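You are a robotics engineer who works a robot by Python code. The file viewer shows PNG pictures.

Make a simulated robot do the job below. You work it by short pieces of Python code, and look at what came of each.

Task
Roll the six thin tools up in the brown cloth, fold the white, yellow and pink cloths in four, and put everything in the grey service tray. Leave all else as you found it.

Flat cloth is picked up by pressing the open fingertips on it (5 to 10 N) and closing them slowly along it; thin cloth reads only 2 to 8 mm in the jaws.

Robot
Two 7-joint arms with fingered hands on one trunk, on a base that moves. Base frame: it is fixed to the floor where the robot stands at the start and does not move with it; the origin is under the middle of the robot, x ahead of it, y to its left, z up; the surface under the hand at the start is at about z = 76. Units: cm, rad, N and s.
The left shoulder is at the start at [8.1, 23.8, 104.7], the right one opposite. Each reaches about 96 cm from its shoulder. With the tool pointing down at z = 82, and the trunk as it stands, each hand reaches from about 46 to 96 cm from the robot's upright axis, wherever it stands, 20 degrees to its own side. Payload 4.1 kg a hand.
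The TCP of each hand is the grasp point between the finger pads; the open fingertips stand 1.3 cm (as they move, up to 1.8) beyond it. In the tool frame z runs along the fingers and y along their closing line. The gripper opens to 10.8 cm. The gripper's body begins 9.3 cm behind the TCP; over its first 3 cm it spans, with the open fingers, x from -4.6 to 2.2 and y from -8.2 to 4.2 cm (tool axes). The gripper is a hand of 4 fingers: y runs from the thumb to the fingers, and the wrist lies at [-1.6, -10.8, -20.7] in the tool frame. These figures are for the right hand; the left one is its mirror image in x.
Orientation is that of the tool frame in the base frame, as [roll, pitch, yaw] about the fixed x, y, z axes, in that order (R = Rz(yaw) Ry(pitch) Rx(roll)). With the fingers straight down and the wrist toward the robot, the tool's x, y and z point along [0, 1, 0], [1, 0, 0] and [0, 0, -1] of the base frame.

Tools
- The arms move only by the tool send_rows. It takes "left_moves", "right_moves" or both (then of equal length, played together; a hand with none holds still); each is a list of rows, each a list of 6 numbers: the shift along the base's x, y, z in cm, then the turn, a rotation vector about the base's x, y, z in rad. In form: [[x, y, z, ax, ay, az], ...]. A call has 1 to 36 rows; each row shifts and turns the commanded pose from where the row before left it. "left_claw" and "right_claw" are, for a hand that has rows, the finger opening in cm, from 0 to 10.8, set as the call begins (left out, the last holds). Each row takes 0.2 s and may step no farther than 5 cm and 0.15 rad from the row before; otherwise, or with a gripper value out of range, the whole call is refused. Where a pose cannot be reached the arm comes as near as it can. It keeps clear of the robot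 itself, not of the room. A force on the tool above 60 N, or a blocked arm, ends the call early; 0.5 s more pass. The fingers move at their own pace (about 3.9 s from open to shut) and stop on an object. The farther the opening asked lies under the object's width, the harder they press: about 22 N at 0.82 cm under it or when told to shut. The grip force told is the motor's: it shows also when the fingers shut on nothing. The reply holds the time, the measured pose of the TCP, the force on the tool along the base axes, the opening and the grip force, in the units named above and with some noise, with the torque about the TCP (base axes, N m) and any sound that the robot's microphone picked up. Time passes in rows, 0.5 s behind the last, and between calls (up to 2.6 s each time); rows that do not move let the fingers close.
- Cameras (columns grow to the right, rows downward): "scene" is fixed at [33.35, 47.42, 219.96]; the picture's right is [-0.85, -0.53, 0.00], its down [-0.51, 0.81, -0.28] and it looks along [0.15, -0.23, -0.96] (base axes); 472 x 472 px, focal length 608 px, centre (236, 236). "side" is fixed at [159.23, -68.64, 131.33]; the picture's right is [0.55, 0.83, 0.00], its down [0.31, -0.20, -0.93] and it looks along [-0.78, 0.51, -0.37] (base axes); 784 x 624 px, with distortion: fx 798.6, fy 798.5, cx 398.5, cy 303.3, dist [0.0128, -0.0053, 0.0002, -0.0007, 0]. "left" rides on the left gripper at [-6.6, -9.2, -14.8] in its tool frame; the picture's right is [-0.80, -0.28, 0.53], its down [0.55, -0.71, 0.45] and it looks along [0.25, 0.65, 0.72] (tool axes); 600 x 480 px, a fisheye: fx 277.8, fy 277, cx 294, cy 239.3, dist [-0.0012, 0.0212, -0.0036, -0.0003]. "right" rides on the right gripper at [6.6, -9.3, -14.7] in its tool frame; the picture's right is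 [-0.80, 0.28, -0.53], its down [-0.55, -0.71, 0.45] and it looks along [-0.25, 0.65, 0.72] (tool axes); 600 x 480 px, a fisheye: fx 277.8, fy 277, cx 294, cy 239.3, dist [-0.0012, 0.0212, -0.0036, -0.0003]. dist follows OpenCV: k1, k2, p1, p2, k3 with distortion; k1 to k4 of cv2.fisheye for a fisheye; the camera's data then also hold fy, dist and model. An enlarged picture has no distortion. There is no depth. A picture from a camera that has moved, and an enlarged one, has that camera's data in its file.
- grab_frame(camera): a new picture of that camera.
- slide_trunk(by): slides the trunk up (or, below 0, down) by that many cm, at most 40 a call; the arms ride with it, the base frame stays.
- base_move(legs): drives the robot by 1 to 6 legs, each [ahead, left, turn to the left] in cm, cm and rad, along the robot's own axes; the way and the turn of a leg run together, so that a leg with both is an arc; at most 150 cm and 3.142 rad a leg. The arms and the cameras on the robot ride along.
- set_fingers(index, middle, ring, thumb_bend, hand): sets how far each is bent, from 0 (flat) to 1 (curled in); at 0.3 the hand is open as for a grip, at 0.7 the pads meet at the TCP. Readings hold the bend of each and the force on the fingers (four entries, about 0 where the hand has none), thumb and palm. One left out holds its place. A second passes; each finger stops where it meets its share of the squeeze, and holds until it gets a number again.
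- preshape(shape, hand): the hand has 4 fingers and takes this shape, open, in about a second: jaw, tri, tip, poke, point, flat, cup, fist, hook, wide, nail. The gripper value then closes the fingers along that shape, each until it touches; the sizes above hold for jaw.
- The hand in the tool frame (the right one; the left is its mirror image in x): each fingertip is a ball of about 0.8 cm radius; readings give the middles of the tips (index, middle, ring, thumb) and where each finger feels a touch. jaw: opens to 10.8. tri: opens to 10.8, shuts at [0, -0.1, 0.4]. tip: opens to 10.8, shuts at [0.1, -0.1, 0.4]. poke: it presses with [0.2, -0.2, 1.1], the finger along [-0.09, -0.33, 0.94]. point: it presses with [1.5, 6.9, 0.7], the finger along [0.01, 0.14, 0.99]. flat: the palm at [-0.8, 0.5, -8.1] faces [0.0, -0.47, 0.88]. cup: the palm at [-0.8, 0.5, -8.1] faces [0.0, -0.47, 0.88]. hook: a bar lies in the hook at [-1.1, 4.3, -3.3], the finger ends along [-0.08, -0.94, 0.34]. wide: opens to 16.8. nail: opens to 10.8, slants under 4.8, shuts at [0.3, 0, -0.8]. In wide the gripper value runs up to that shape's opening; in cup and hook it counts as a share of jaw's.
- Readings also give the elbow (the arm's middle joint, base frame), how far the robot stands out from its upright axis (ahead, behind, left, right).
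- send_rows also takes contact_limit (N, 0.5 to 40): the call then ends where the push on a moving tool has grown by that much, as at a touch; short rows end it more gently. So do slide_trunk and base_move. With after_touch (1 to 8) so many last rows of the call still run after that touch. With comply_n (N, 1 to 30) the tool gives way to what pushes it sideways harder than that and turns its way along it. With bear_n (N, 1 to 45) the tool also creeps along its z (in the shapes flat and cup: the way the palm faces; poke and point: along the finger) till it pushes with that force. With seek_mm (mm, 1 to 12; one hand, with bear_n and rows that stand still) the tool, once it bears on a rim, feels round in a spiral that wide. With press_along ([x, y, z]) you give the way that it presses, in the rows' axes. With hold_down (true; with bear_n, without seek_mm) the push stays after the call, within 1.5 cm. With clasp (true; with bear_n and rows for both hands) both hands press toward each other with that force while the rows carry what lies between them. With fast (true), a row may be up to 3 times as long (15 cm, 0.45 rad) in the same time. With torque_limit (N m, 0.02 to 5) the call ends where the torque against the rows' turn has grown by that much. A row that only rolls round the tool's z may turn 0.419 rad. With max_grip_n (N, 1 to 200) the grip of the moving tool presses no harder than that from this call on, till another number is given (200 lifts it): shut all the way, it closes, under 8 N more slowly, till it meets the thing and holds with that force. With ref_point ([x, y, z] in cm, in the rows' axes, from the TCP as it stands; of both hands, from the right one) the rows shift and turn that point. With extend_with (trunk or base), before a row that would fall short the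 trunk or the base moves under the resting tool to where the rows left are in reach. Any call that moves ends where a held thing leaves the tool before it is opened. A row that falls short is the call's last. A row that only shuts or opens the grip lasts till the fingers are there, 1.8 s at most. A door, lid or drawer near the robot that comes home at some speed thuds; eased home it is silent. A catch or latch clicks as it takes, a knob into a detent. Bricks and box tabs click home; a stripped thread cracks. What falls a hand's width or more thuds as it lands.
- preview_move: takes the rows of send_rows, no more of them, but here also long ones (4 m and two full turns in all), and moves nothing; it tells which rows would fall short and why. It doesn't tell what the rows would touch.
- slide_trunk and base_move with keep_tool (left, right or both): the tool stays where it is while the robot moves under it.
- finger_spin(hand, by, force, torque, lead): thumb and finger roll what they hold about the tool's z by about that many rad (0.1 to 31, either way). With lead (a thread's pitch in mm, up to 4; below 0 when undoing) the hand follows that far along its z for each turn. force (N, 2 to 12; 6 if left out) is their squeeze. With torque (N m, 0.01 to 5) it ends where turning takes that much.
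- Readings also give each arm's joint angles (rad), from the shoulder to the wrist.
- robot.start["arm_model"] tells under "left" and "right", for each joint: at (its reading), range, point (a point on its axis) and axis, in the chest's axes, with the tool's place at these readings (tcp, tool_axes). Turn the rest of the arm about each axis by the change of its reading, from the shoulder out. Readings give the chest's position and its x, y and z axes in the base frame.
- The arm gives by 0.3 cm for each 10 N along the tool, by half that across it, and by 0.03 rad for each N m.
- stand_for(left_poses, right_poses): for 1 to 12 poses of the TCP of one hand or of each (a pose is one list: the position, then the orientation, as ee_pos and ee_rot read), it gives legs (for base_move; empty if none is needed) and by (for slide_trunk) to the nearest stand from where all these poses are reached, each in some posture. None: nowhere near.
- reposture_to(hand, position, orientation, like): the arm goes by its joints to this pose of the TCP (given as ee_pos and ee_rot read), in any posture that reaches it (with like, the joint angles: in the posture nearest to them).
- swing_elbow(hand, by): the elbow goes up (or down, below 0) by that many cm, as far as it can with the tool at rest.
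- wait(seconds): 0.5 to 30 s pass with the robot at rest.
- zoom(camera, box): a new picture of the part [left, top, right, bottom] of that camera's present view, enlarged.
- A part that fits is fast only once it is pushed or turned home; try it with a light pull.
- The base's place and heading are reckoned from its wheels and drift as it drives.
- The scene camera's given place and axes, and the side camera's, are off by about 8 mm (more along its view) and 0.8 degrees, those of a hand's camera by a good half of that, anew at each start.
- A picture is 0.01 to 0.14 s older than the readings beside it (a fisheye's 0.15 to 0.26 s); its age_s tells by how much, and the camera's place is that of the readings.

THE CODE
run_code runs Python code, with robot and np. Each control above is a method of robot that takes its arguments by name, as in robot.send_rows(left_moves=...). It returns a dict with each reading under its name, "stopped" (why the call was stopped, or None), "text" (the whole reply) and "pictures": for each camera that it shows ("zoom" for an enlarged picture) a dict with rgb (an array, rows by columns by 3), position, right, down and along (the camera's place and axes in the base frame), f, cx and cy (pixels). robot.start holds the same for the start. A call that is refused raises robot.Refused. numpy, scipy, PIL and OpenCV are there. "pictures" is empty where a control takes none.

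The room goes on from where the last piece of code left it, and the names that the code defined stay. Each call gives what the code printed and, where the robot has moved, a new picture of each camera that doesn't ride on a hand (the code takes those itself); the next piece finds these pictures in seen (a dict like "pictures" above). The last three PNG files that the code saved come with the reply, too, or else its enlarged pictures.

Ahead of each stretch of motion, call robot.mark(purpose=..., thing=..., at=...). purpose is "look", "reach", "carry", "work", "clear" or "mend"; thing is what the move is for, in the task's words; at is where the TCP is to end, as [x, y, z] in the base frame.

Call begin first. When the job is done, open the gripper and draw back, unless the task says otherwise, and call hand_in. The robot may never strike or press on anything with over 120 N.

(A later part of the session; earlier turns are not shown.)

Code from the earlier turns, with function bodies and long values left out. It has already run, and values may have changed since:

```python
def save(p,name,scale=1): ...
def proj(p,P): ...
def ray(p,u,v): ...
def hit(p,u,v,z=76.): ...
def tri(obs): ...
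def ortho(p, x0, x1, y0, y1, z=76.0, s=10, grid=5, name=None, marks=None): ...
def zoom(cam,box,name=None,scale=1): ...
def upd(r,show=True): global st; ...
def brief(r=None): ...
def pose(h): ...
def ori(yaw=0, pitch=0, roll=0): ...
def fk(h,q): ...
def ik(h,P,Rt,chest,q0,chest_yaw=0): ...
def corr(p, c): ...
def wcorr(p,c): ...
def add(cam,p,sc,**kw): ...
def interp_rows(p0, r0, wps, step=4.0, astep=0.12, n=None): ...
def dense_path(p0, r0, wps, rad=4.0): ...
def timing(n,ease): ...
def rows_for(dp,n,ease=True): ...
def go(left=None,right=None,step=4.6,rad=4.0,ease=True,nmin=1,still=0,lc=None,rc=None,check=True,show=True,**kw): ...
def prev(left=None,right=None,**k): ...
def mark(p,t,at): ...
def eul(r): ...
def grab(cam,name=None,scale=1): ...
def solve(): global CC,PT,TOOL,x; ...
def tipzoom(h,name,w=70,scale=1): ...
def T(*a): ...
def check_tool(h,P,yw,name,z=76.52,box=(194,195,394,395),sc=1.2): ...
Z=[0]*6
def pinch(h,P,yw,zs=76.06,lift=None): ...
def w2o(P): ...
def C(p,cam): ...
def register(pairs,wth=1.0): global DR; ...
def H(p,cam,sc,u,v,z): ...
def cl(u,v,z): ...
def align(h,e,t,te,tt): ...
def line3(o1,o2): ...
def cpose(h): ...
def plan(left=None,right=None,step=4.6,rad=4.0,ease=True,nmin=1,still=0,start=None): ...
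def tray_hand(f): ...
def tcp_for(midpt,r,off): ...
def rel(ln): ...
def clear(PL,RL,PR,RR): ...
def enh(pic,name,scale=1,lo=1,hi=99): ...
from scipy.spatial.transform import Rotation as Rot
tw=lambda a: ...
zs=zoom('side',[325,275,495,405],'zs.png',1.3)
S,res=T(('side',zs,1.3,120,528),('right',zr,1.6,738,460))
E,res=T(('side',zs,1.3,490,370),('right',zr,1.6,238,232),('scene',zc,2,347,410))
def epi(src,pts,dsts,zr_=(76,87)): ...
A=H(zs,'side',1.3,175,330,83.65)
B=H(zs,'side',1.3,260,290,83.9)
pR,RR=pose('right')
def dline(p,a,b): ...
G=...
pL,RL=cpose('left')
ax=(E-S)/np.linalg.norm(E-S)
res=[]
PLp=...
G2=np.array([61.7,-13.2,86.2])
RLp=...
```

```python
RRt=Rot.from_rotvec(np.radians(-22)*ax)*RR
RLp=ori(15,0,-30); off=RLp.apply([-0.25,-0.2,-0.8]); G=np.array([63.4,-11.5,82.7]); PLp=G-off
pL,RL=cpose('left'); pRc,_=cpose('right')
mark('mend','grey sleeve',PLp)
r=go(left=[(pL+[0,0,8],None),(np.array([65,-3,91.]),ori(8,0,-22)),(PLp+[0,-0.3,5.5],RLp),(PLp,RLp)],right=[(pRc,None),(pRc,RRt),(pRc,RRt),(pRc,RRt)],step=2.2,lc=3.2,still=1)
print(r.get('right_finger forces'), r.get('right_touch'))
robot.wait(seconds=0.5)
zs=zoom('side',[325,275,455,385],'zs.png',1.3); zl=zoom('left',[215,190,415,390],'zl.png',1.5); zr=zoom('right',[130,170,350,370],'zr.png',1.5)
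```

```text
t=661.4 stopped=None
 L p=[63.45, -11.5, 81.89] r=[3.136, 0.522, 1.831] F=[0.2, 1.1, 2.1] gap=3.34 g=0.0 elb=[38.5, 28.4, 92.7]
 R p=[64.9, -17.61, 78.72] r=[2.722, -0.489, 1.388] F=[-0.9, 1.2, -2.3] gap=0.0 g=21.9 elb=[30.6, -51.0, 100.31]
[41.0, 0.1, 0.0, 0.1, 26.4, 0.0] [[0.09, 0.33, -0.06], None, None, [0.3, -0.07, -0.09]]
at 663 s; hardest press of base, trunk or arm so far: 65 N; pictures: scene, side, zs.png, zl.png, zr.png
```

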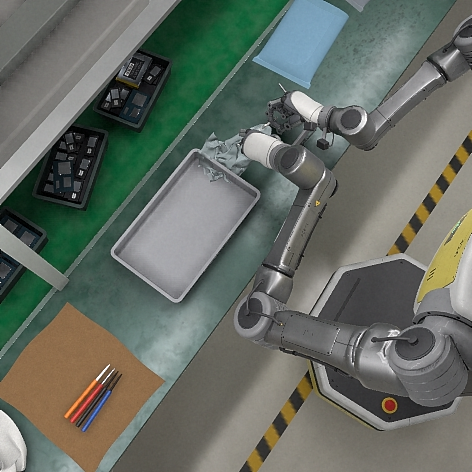

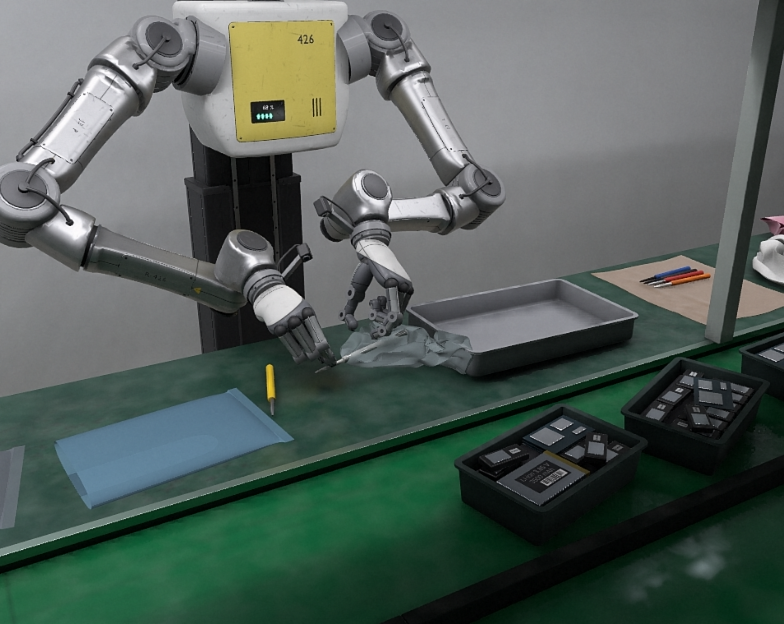

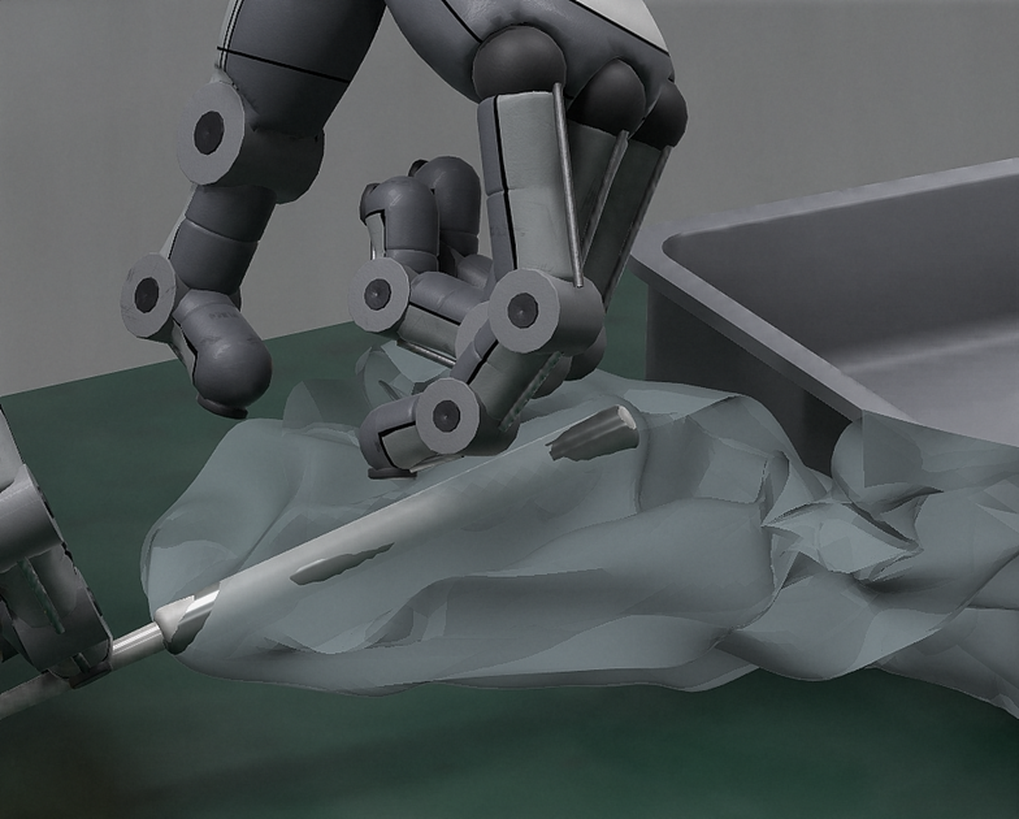

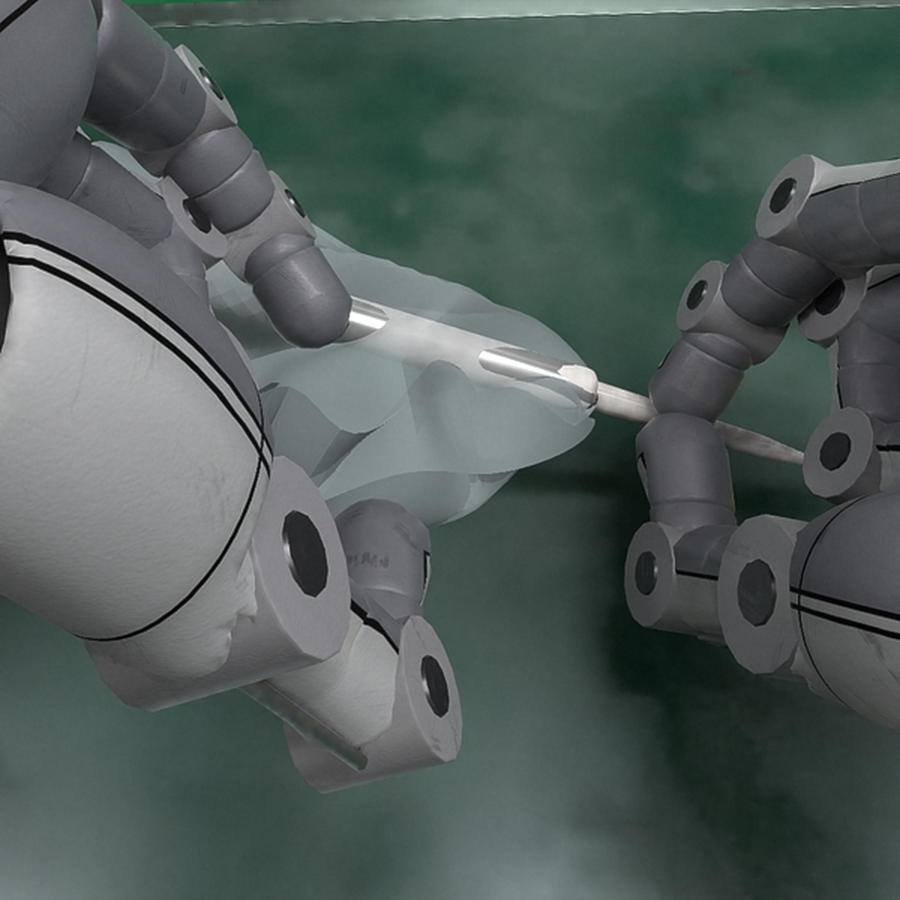

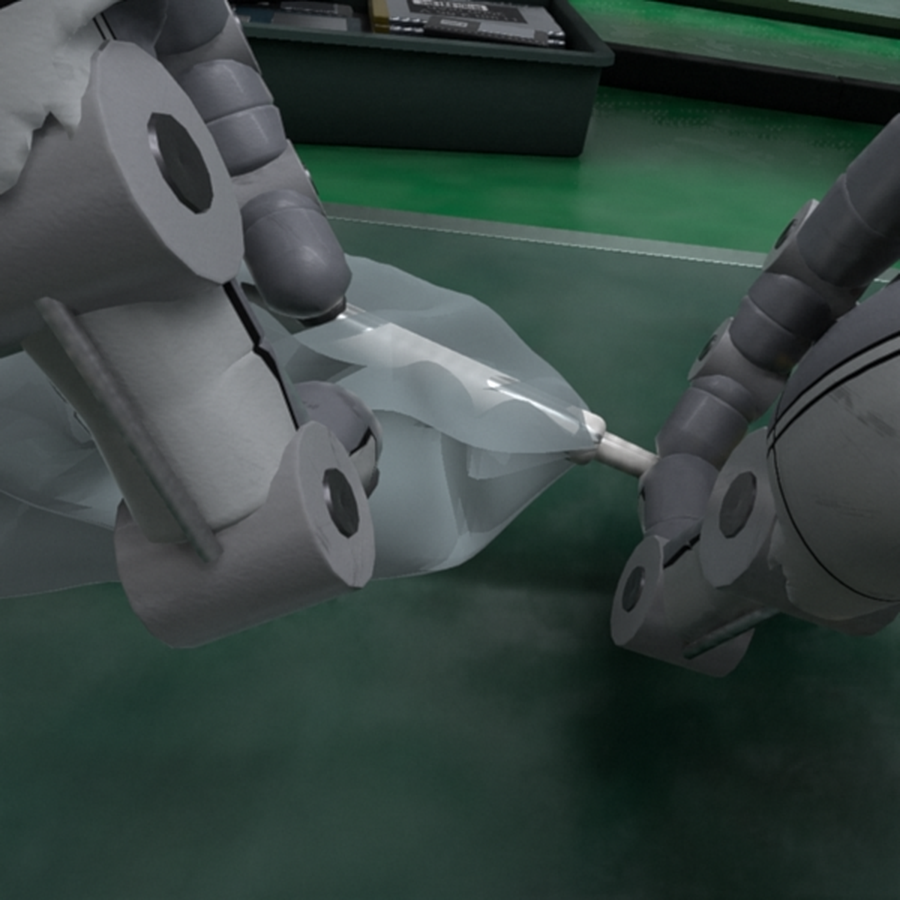

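```python
epi(('side',zs,1.3),[(145,555),(185,490),(240,421),(290,422)],[('right',zr,1.5,'a.png'),('left',zl,1.5,'b.png')],zr_=(78,84))
S,res=T(('side',zs,1.3,168,630),('right',zr,1.5,595,440),('left',zl,1.5,590,392)); print(S,res)
```

```text
[ 65.45 -15.88  79.55] [0.12 0.1  0.16]
at 663 s; hardest press of base, trunk or arm so far: 65 N; pictures: a.png, b.png
```

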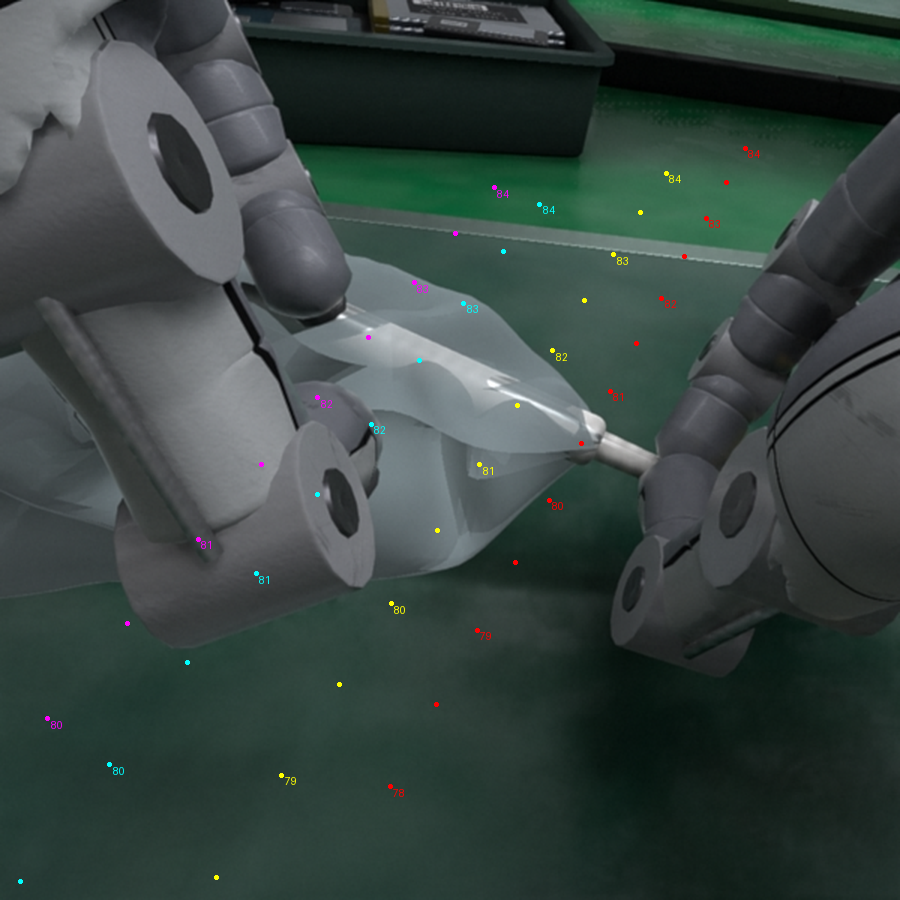

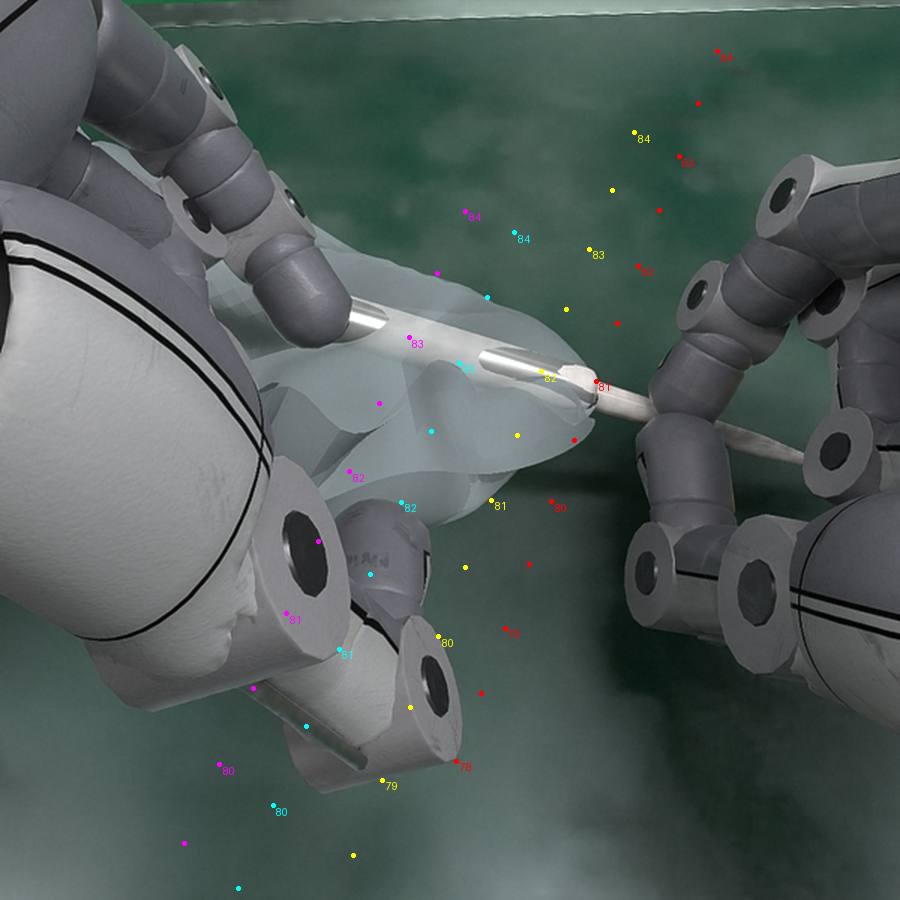

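```python
print(H(zs,'side',1.3,240,421,82.15),H(zs,'side',1.3,185,490,81.2))
G=np.array([62.55,-12.2,80.8]); PLp=G-off
print(clear(PLp,RLp,pRc,RRt))
mark('mend','grey sleeve',PLp)
r=go(left=[(PLp,RLp)],step=0.7,lc=2.5,still=1)
print(r.get('right_finger forces'), r.get('left_finger forces'))
r=upd(robot.send_rows(left_moves=[Z]*5,left_claw=0,max_grip_n=25),True)
print(r.get('right_finger forces'), r.get('left_finger forces'))
robot.wait(seconds=0.5)
zs=zoom('side',[325,285,445,385],'zs.png',1.3); zl=zoom('left',[215,190,415,390],'zl.png',1.5); zr=zoom('right',[130,190,330,370],'zr.png',1.5)
```

```text
[ 62.37450813 -12.31916475  82.15      ] [ 62.91364976 -13.92116079  81.2       ]
[(6.3, 'cam', 'cam'), (9.1, 'body', 'cam'), (9.5, 'pip', 'pip')]
t=664.7 stopped=None
 L p=[62.75, -12.37, 80.03] r=[-3.14, 0.522, 1.835] F=[0.3, 1.4, 4.3] gap=2.49 g=0.1 elb=[37.6, 27.7, 91.8]
 R p=[64.89, -17.55, 78.71] r=[2.722, -0.487, 1.389] F=[-0.2, 1.1, -3.1] gap=0.0 g=22.4 elb=[30.6, -51.0, 100.31]
[34.1, 0.1, 0.0, 0.0, 28.2, 0.0] [0.0, 0.0, 0.0, 0.0, 0.1, 0.1]
t=667.8 stopped=None
 L p=[62.78, -12.35, 80.01] r=[-3.137, 0.524, 1.836] F=[1.4, 1.8, 3.5] gap=0.0 g=22.2 elb=[37.6, 27.7, 91.8]
 R p=[64.87, -17.58, 78.71] r=[2.72, -0.487, 1.39] F=[-1.1, 0.5, -2.9] gap=0.0 g=22.2 elb=[30.6, -51.0, 100.31]
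[22.0, 0.1, 0.0, 0.1, 22.4, 0.1] [0.1, 0.0, 0.0, 0.0, 0.0, 0.0]
at 669 s; hardest press of base, trunk or arm so far: 65 N; pictures: scene, side, zs.png, zl.png, zr.png
```

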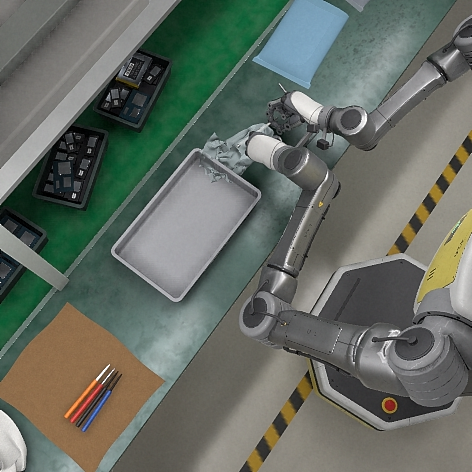

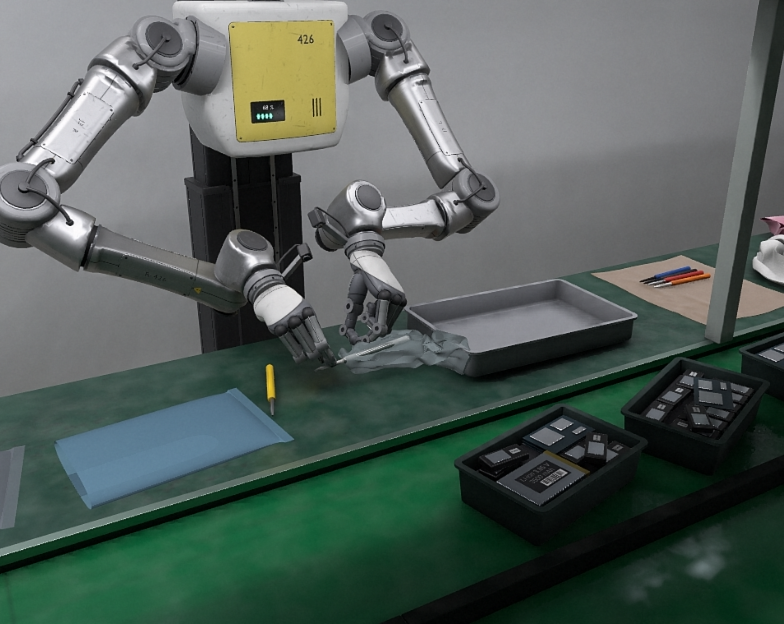

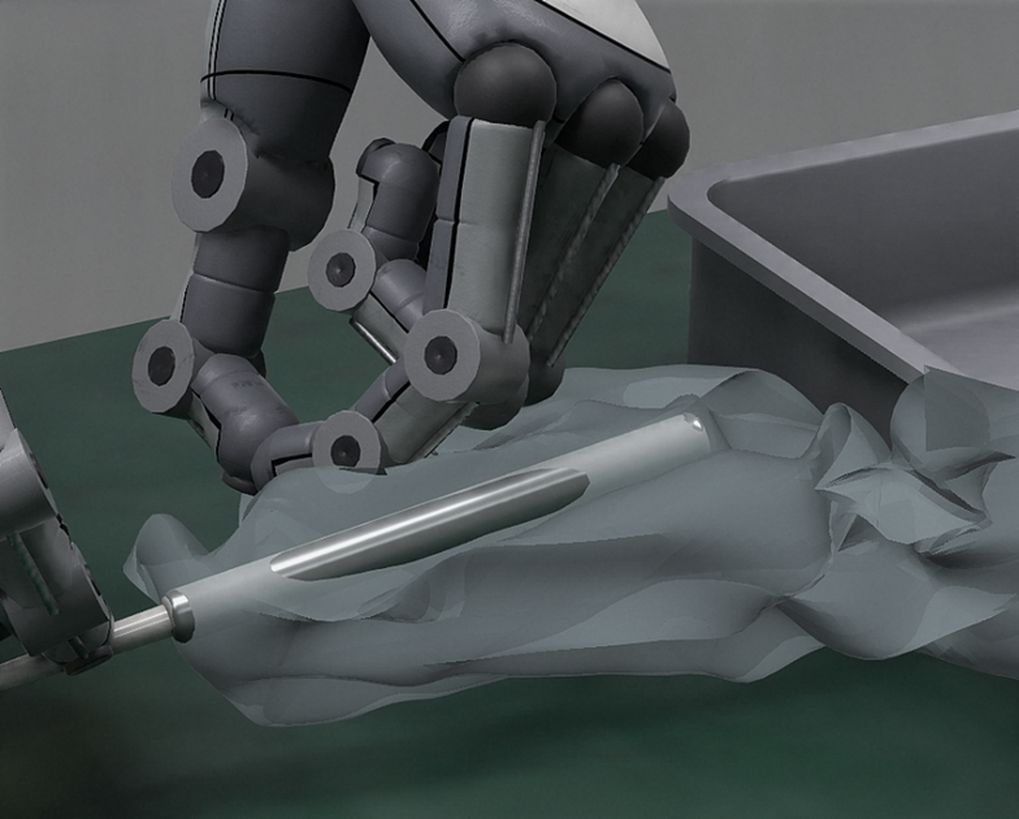

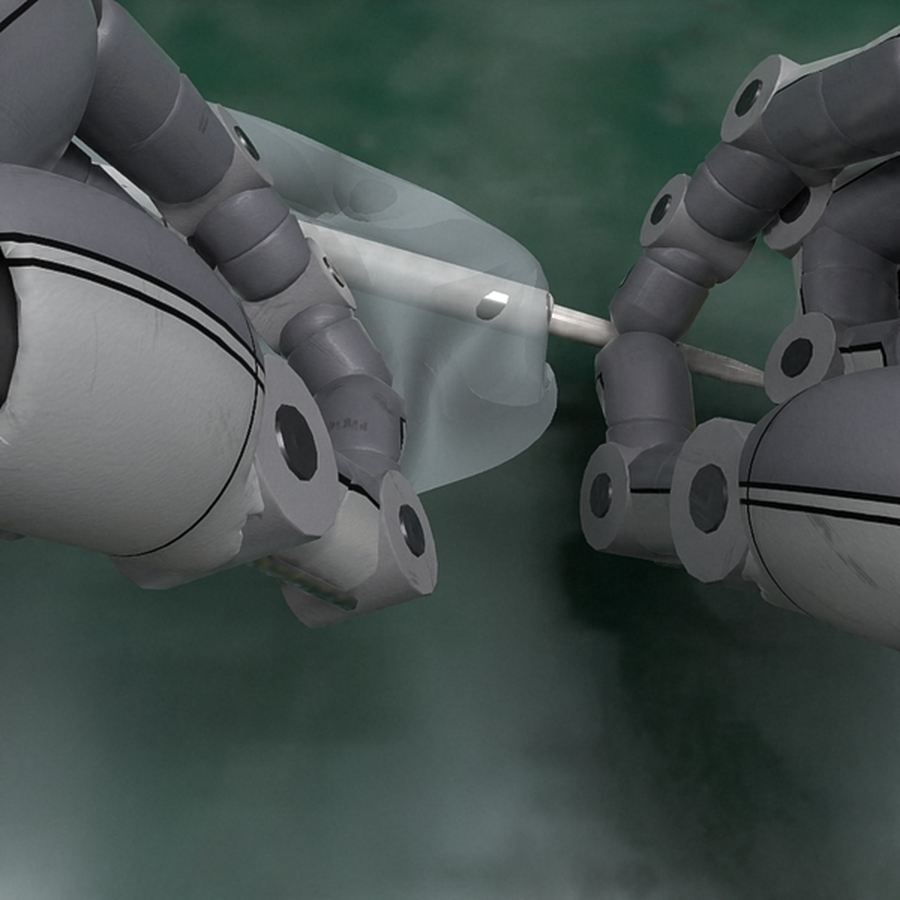

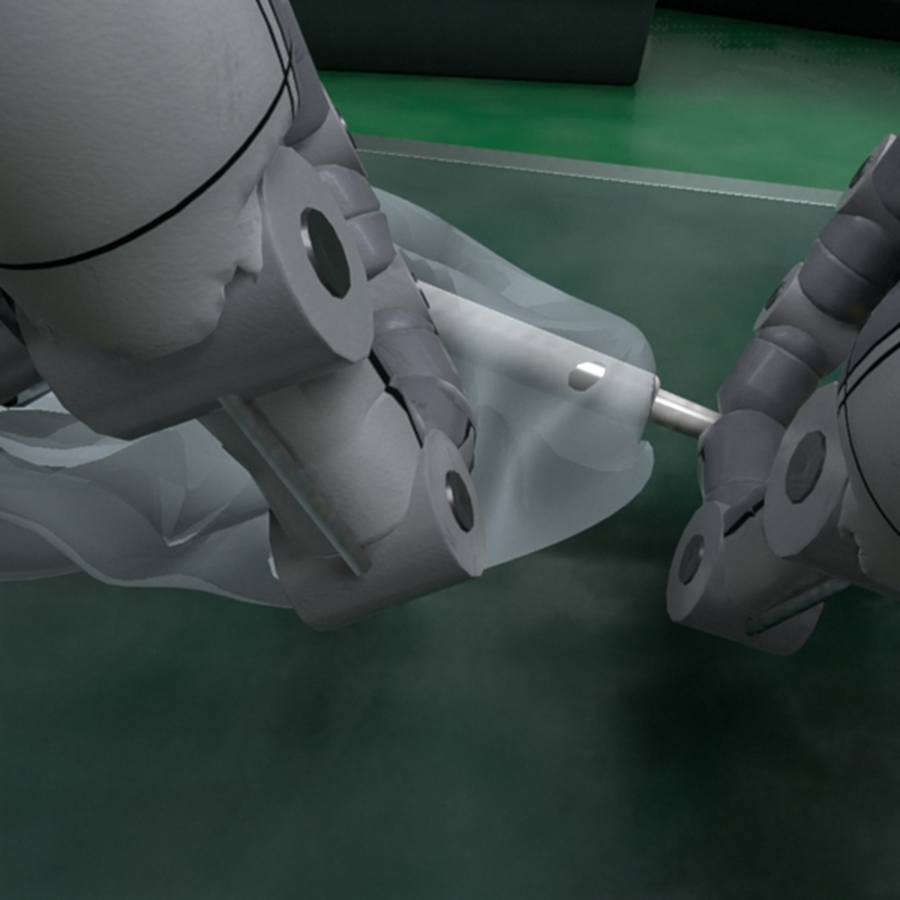

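```python
pRc,RRc=cpose('right'); u=np.array([-0.25,-0.968,0])
mark('mend','silver tool',pRc+3*u)
r=go(right=[(pRc+2.6*u+[0,0,-0.1],None)],step=0.45,still=1,contact_limit=7,ease=False)
print(r.get('right_finger forces'), r.get('right_touch'))
robot.wait(seconds=0.5)
zs=zoom('side',[310,285,445,390],'zs.png',1.3); zl=zoom('left',[235,190,455,390],'zl.png',1.5); zr=zoom('right',[130,190,330,370],'zr.png',1.5)
```

```text
t=671.2 stopped=None
 L p=[62.76, -12.37, 80.01] r=[-3.137, 0.524, 1.836] F=[0.7, 0.5, 3.8] gap=0.0 g=21.9 elb=[37.6, 27.7, 91.9]
 R p=[64.26, -20.01, 78.63] r=[2.72, -0.488, 1.391] F=[0.8, 3.6, -3.5] gap=0.0 g=22.1 elb=[29.3, -52.6, 101.5]
[20.9, 0.0, 0.0, 0.0, 22.9, 0.0] [[0.19, 0.31, -0.23], None, None, [0.46, -0.14, -0.1]]
at 673 s; hardest press of base, trunk or arm so far: 65 N; pictures: scene, side, zs.png, zl.png, zr.png
```

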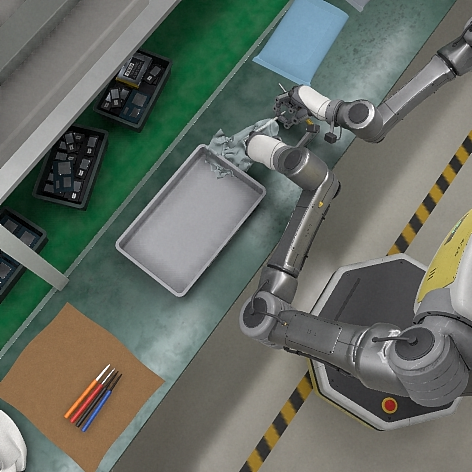

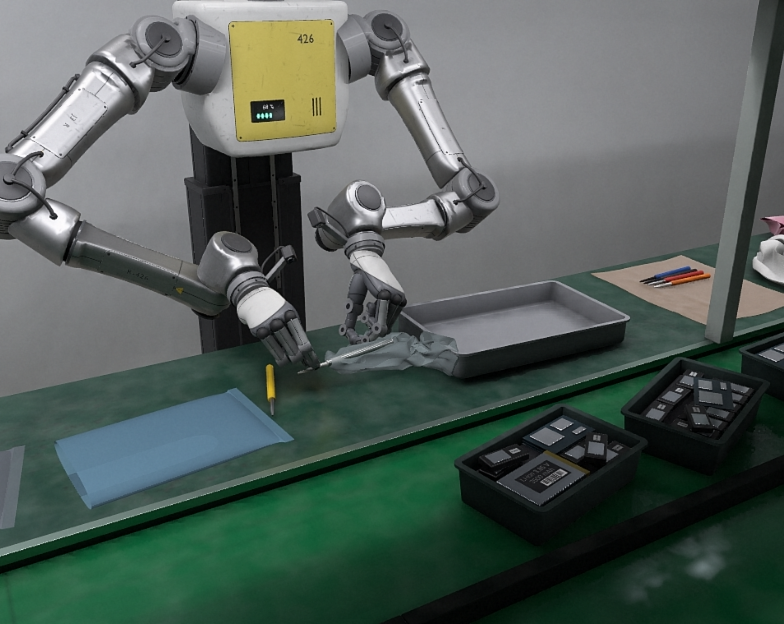

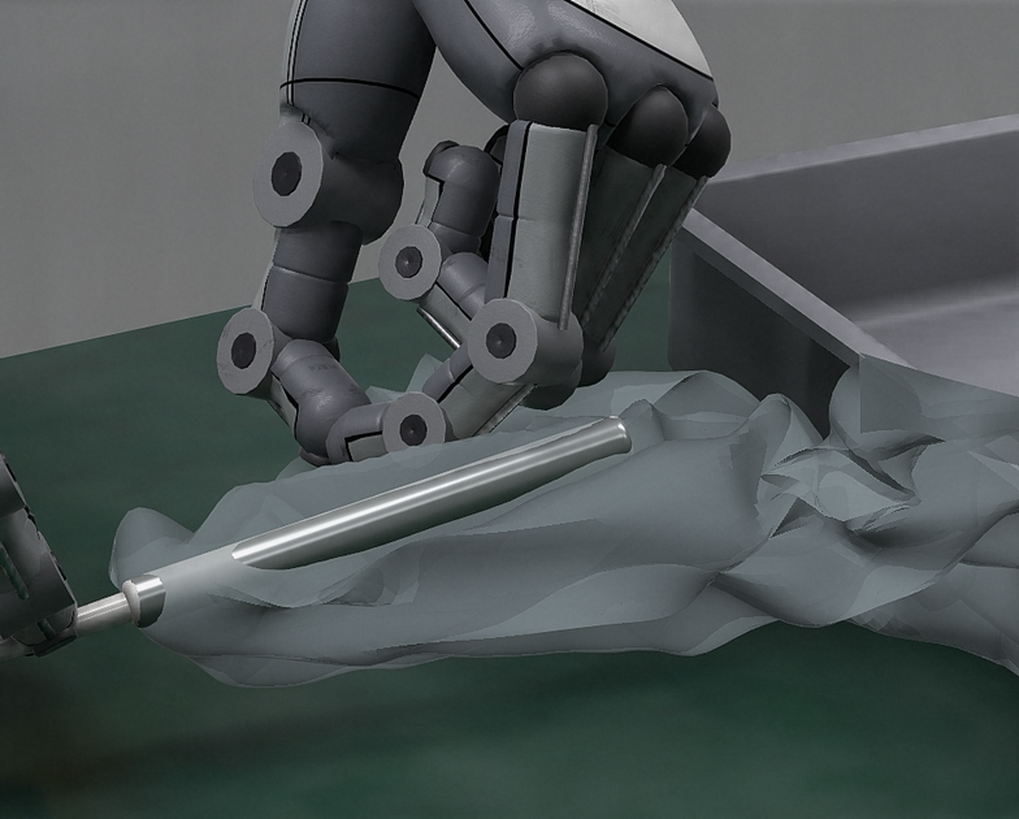

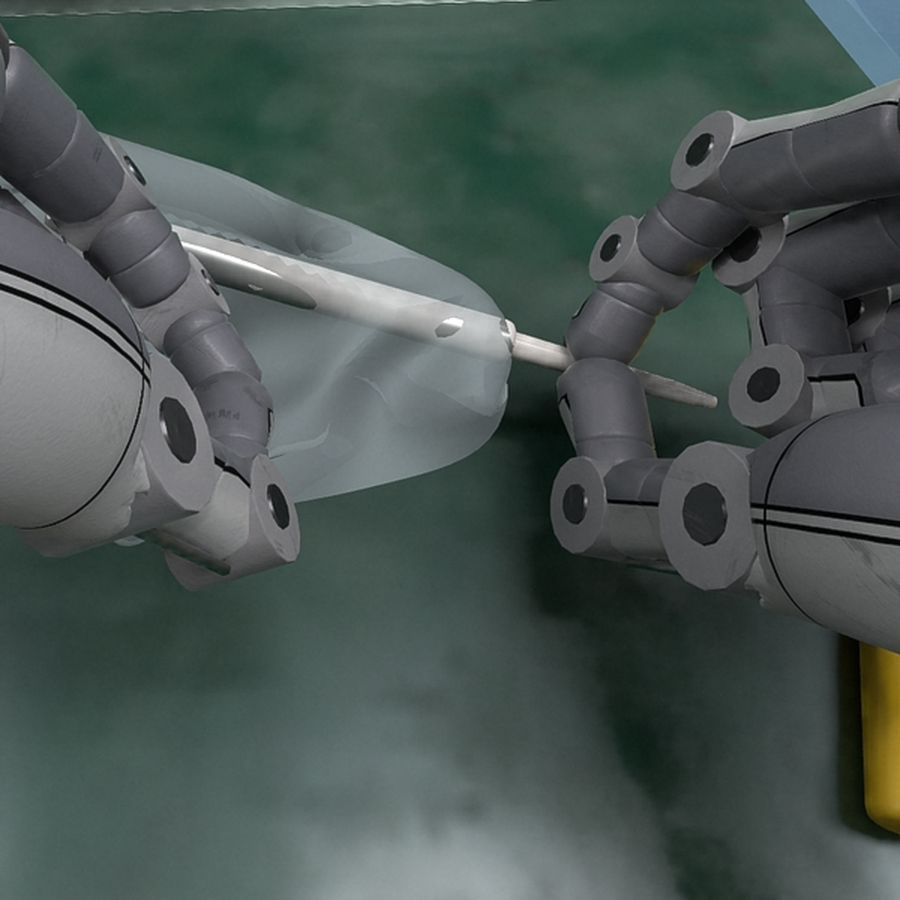

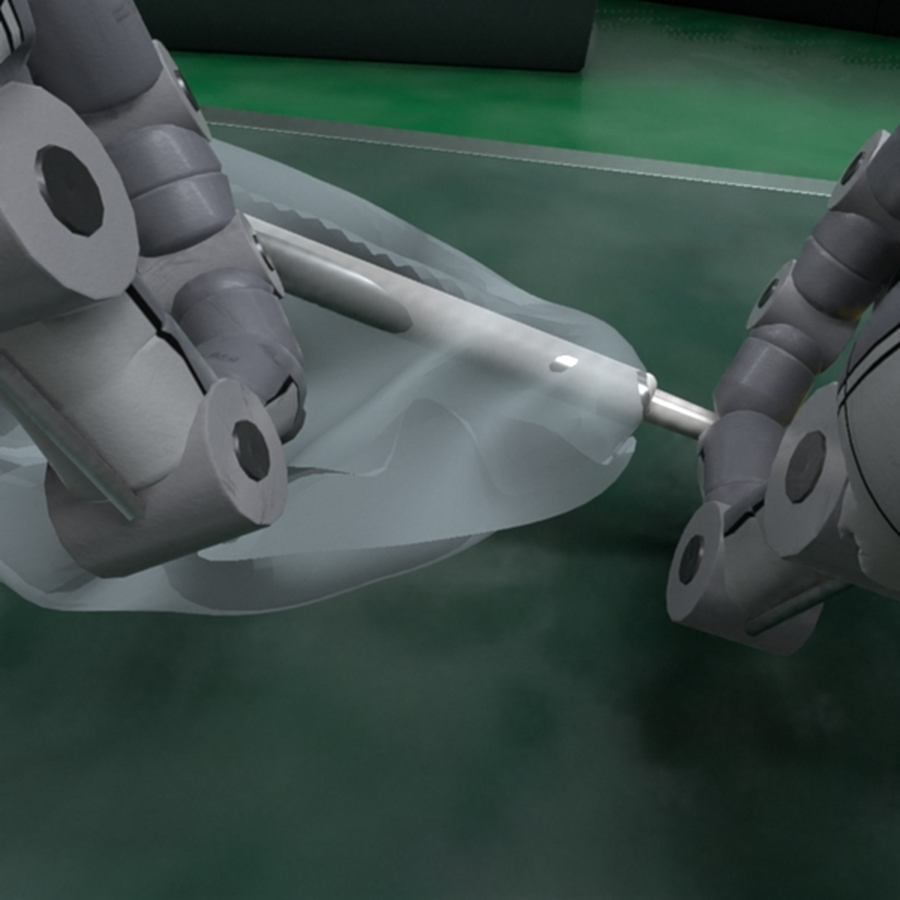

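```python
pRc,RRc=cpose('right'); pL,RL=cpose('left')
for yw,pt,rl in [(15,0,-30),(15,8,-30),(5,8,-30),(5,12,-25),(0,10,-28)]:
    RLn=ori(yw,pt,rl); PLn=np.array([61.7,-12.0,76.6])
    print(yw,pt,rl,clear(PLn,RLn,pRc+[0.1,0.5,-1.0],RRc)[:2],[ (PLn+RLn.apply(p)).round(1) for p in [[3.3,3,-2.6],[-0.8,4.5,-4.5],[-0.3,2,-0.85]]])
```

```text
15 0 -30 [(5.0, 'cam', 'cam'), (10.1, 'body', 'cam')] [array([63.5, -7.2, 77.2]), array([65.6, -9.3, 80.9]), array([ 63.6, -11.3,  77.5])]
15 8 -30 [(7.2, 'cam', 'cam'), (10.9, 'cam', 'body')] [array([63.6, -7.2, 76.8]), array([66.2, -9.2, 80.2]), array([ 63.7, -11.3,  77.2])]
5 8 -30 [(7.9, 'cam', 'cam'), (11.5, 'pip', 'pip')] [array([64.4, -7.6, 76.8]), array([ 66.6, -10. ,  80.2]), array([ 63.8, -11.7,  77.2])]
5 12 -25 [(8.4, 'cam', 'cam'), (11.1, 'cam', 'body')] [array([64.5, -7.7, 76.9]), array([ 66.9, -10.4,  80. ]), array([ 63.8, -11.7,  77.1])]
0 10 -28 [(8.5, 'cam', 'cam'), (10.9, 'pip', 'pip')] [array([64.8, -7.9, 76.8]), array([ 66.9, -10.6,  80.1]), array([ 63.8, -11.9,  77.1])]
at 673 s; hardest press of base, trunk or arm so far: 65 N; pictures: none, as the robot has not moved
```

```python
RLn=ori(12,4,-28); PLn=np.array([61.4,-12.0,76.9]); PRn=pRc+[0.4,0.6,-0.9]
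print(clear(PLn,RLn,PRn,RRc))
mark('mend','grey sleeve',PLn)
r=go(left=[(PLn,RLn)],right=[(PRn,None)],step=0.6,lc=3.0,still=1,contact_limit=12)
print(r.get('right_finger forces'), r.get('left_finger forces'))
robot.wait(seconds=0.5)
zs=zoom('side',[310,285,445,390],'zs.png',1.3); zl=zoom('left',[215,150,455,390],'zl.png',1.5); zr=zoom('right',[110,190,330,400],'zr.png',1.5)
```

```text
[(5.9, 'cam', 'cam'), (10.3, 'body', 'cam'), (10.8, 'cam', 'body')]
t=674.9 stopped=None
 L p=[61.47, -11.95, 77.27] r=[-3.078, 0.488, 1.813] F=[0.5, 0.9, 4.9] gap=3.08 g=0.0 elb=[37.4, 28.4, 91.7]
 R p=[64.64, -19.48, 77.72] r=[2.722, -0.489, 1.388] F=[-1.3, 0.5, -3.0] gap=0.0 g=22.3 elb=[29.5, -51.9, 100.7]
[21.1, 0.1, 0.1, 0.1, 22.2, 0.0] [0.0, 0.1, 0.0, 0.0, 0.0, 0.1]
at 676 s; hardest press of base, trunk or arm so far: 65 N; pictures: scene, side, zs.png, zl.png, zr.png
```

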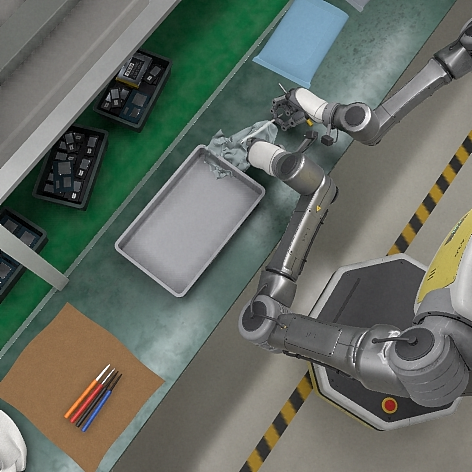

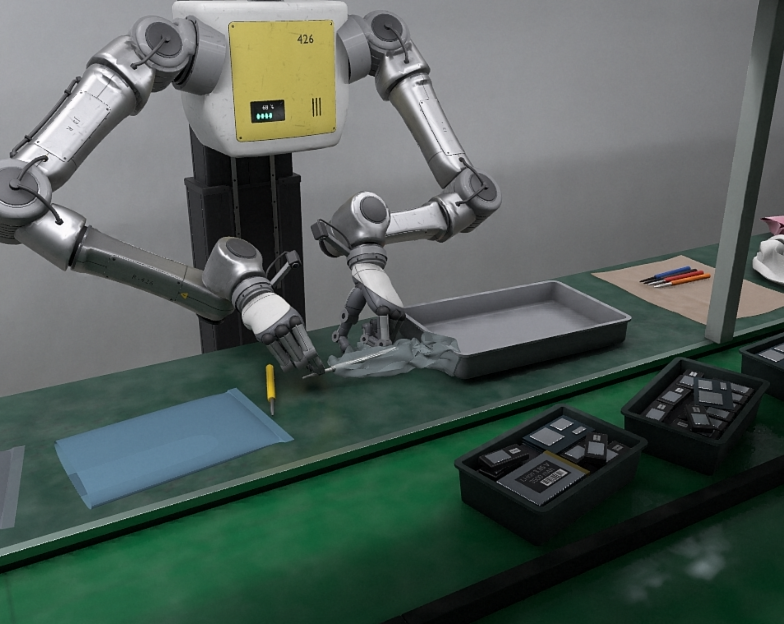

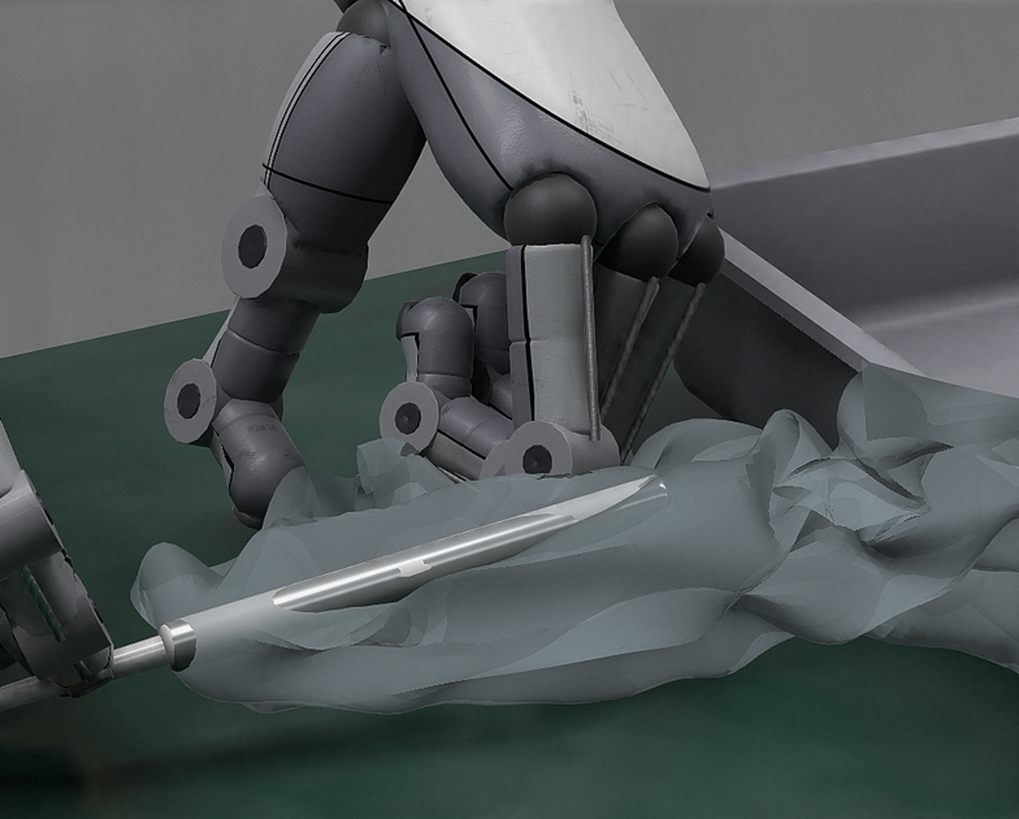

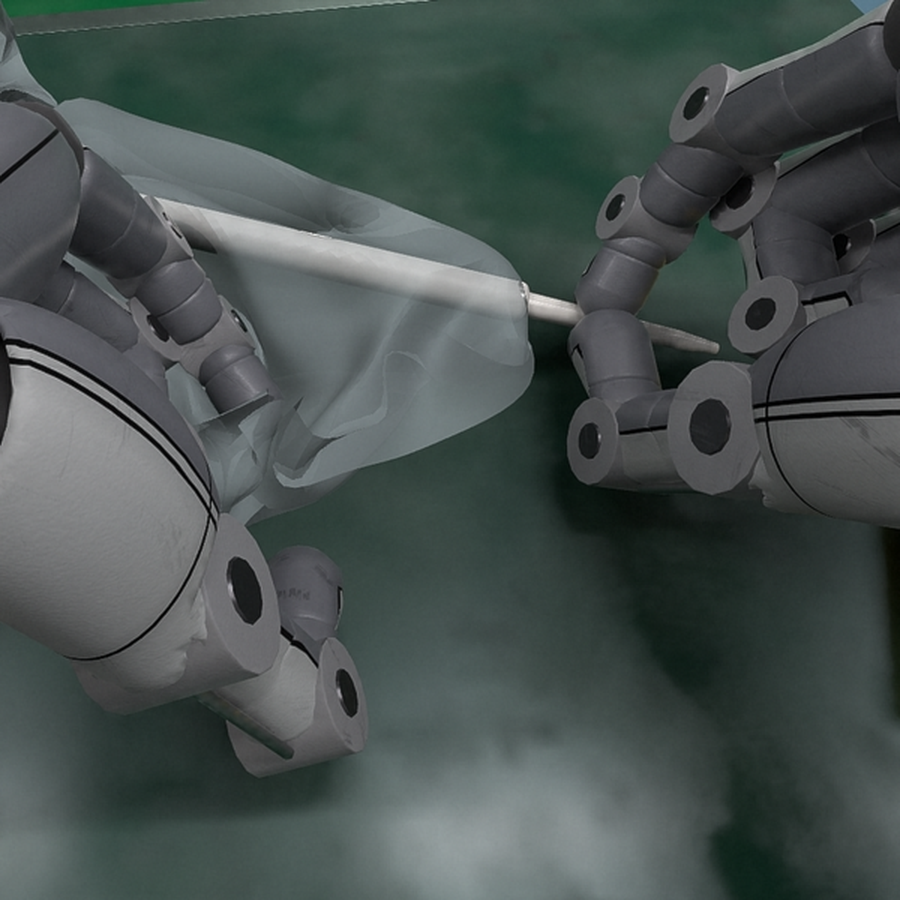

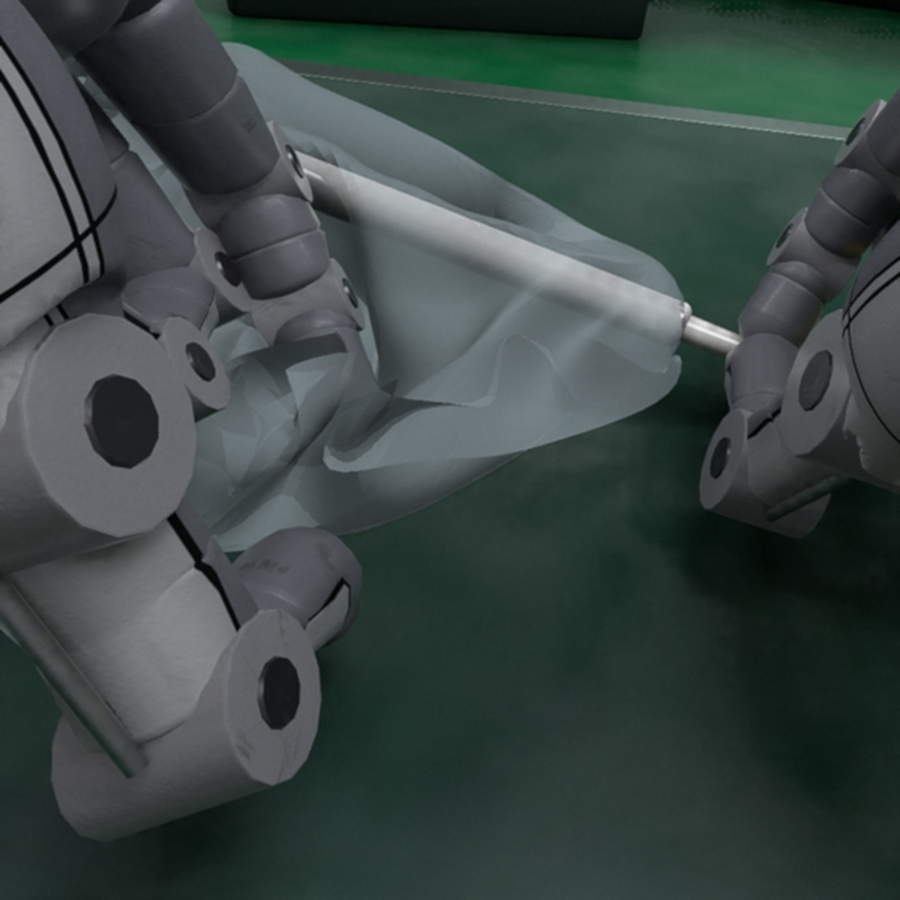

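```python
r=upd(robot.send_rows(left_moves=[Z]*3,bear_n=9,press_along=[0,0,-1]),True)
r=upd(robot.send_rows(left_moves=[Z]*6,left_claw=0,max_grip_n=25,bear_n=7,press_along=[0,0,-1]),True)
pRc,RRc=cpose('right'); u=np.array([-0.15,-0.99,0])
mark('mend','silver tool',pRc+2.6*u)
r=go(right=[(pRc+2.4*u+[0,0,0.4],None)],step=0.4,still=1,contact_limit=9,ease=False)
print(r.get('right_finger forces'), r.get('right_touch'))
robot.wait(seconds=0.5)
zs=zoom('side',[300,285,445,395],'zs.png',1.3); zl=zoom('left',[215,140,475,400],'zl.png',1.5); zr=zoom('right',[110,190,330,400],'zr.png',1.5)
```

```text
t=680.1 stopped=None
 L p=[61.47, -11.94, 77.09] r=[-3.076, 0.486, 1.816] F=[-1.8, 0.8, 8.3] gap=3.11 g=0.0 elb=[37.3, 28.4, 91.6]
 R p=[64.64, -19.48, 77.73] r=[2.722, -0.487, 1.387] F=[-1.2, 0.7, -3.1] gap=0.0 g=22.1 elb=[29.5, -51.9, 100.7]
t=683.5 stopped=None
 L p=[61.45, -11.87, 76.91] r=[-3.072, 0.488, 1.818] F=[0.7, 0.6, 4.7] gap=0.11 g=22.1 elb=[37.2, 28.5, 91.6]
 R p=[64.64, -19.5, 77.73] r=[2.72, -0.488, 1.391] F=[-1.8, 0.1, -3.2] gap=0.0 g=21.9 elb=[29.5, -51.9, 100.7]
t=685.6 stopped=None
 L p=[61.44, -12.03, 76.91] r=[-3.07, 0.488, 1.817] F=[-0.1, -3.5, 4.6] gap=0.01 g=21.7 elb=[37.2, 28.4, 91.6]
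 R p=[64.26, -21.62, 78.12] r=[2.72, -0.488, 1.393] F=[-0.6, 6.1, -4.5] gap=0.0 g=22.4 elb=[28.5, -53.3, 102.1]
[21.6, 0.0, 0.1, 0.0, 22.9, 0.1] [[0.3, 0.26, -0.23], None, None, [0.63, -0.25, -0.09]]
at 687 s; hardest press of base, trunk or arm so far: 65 N; pictures: scene, side, zs.png, zl.png, zr.png
```

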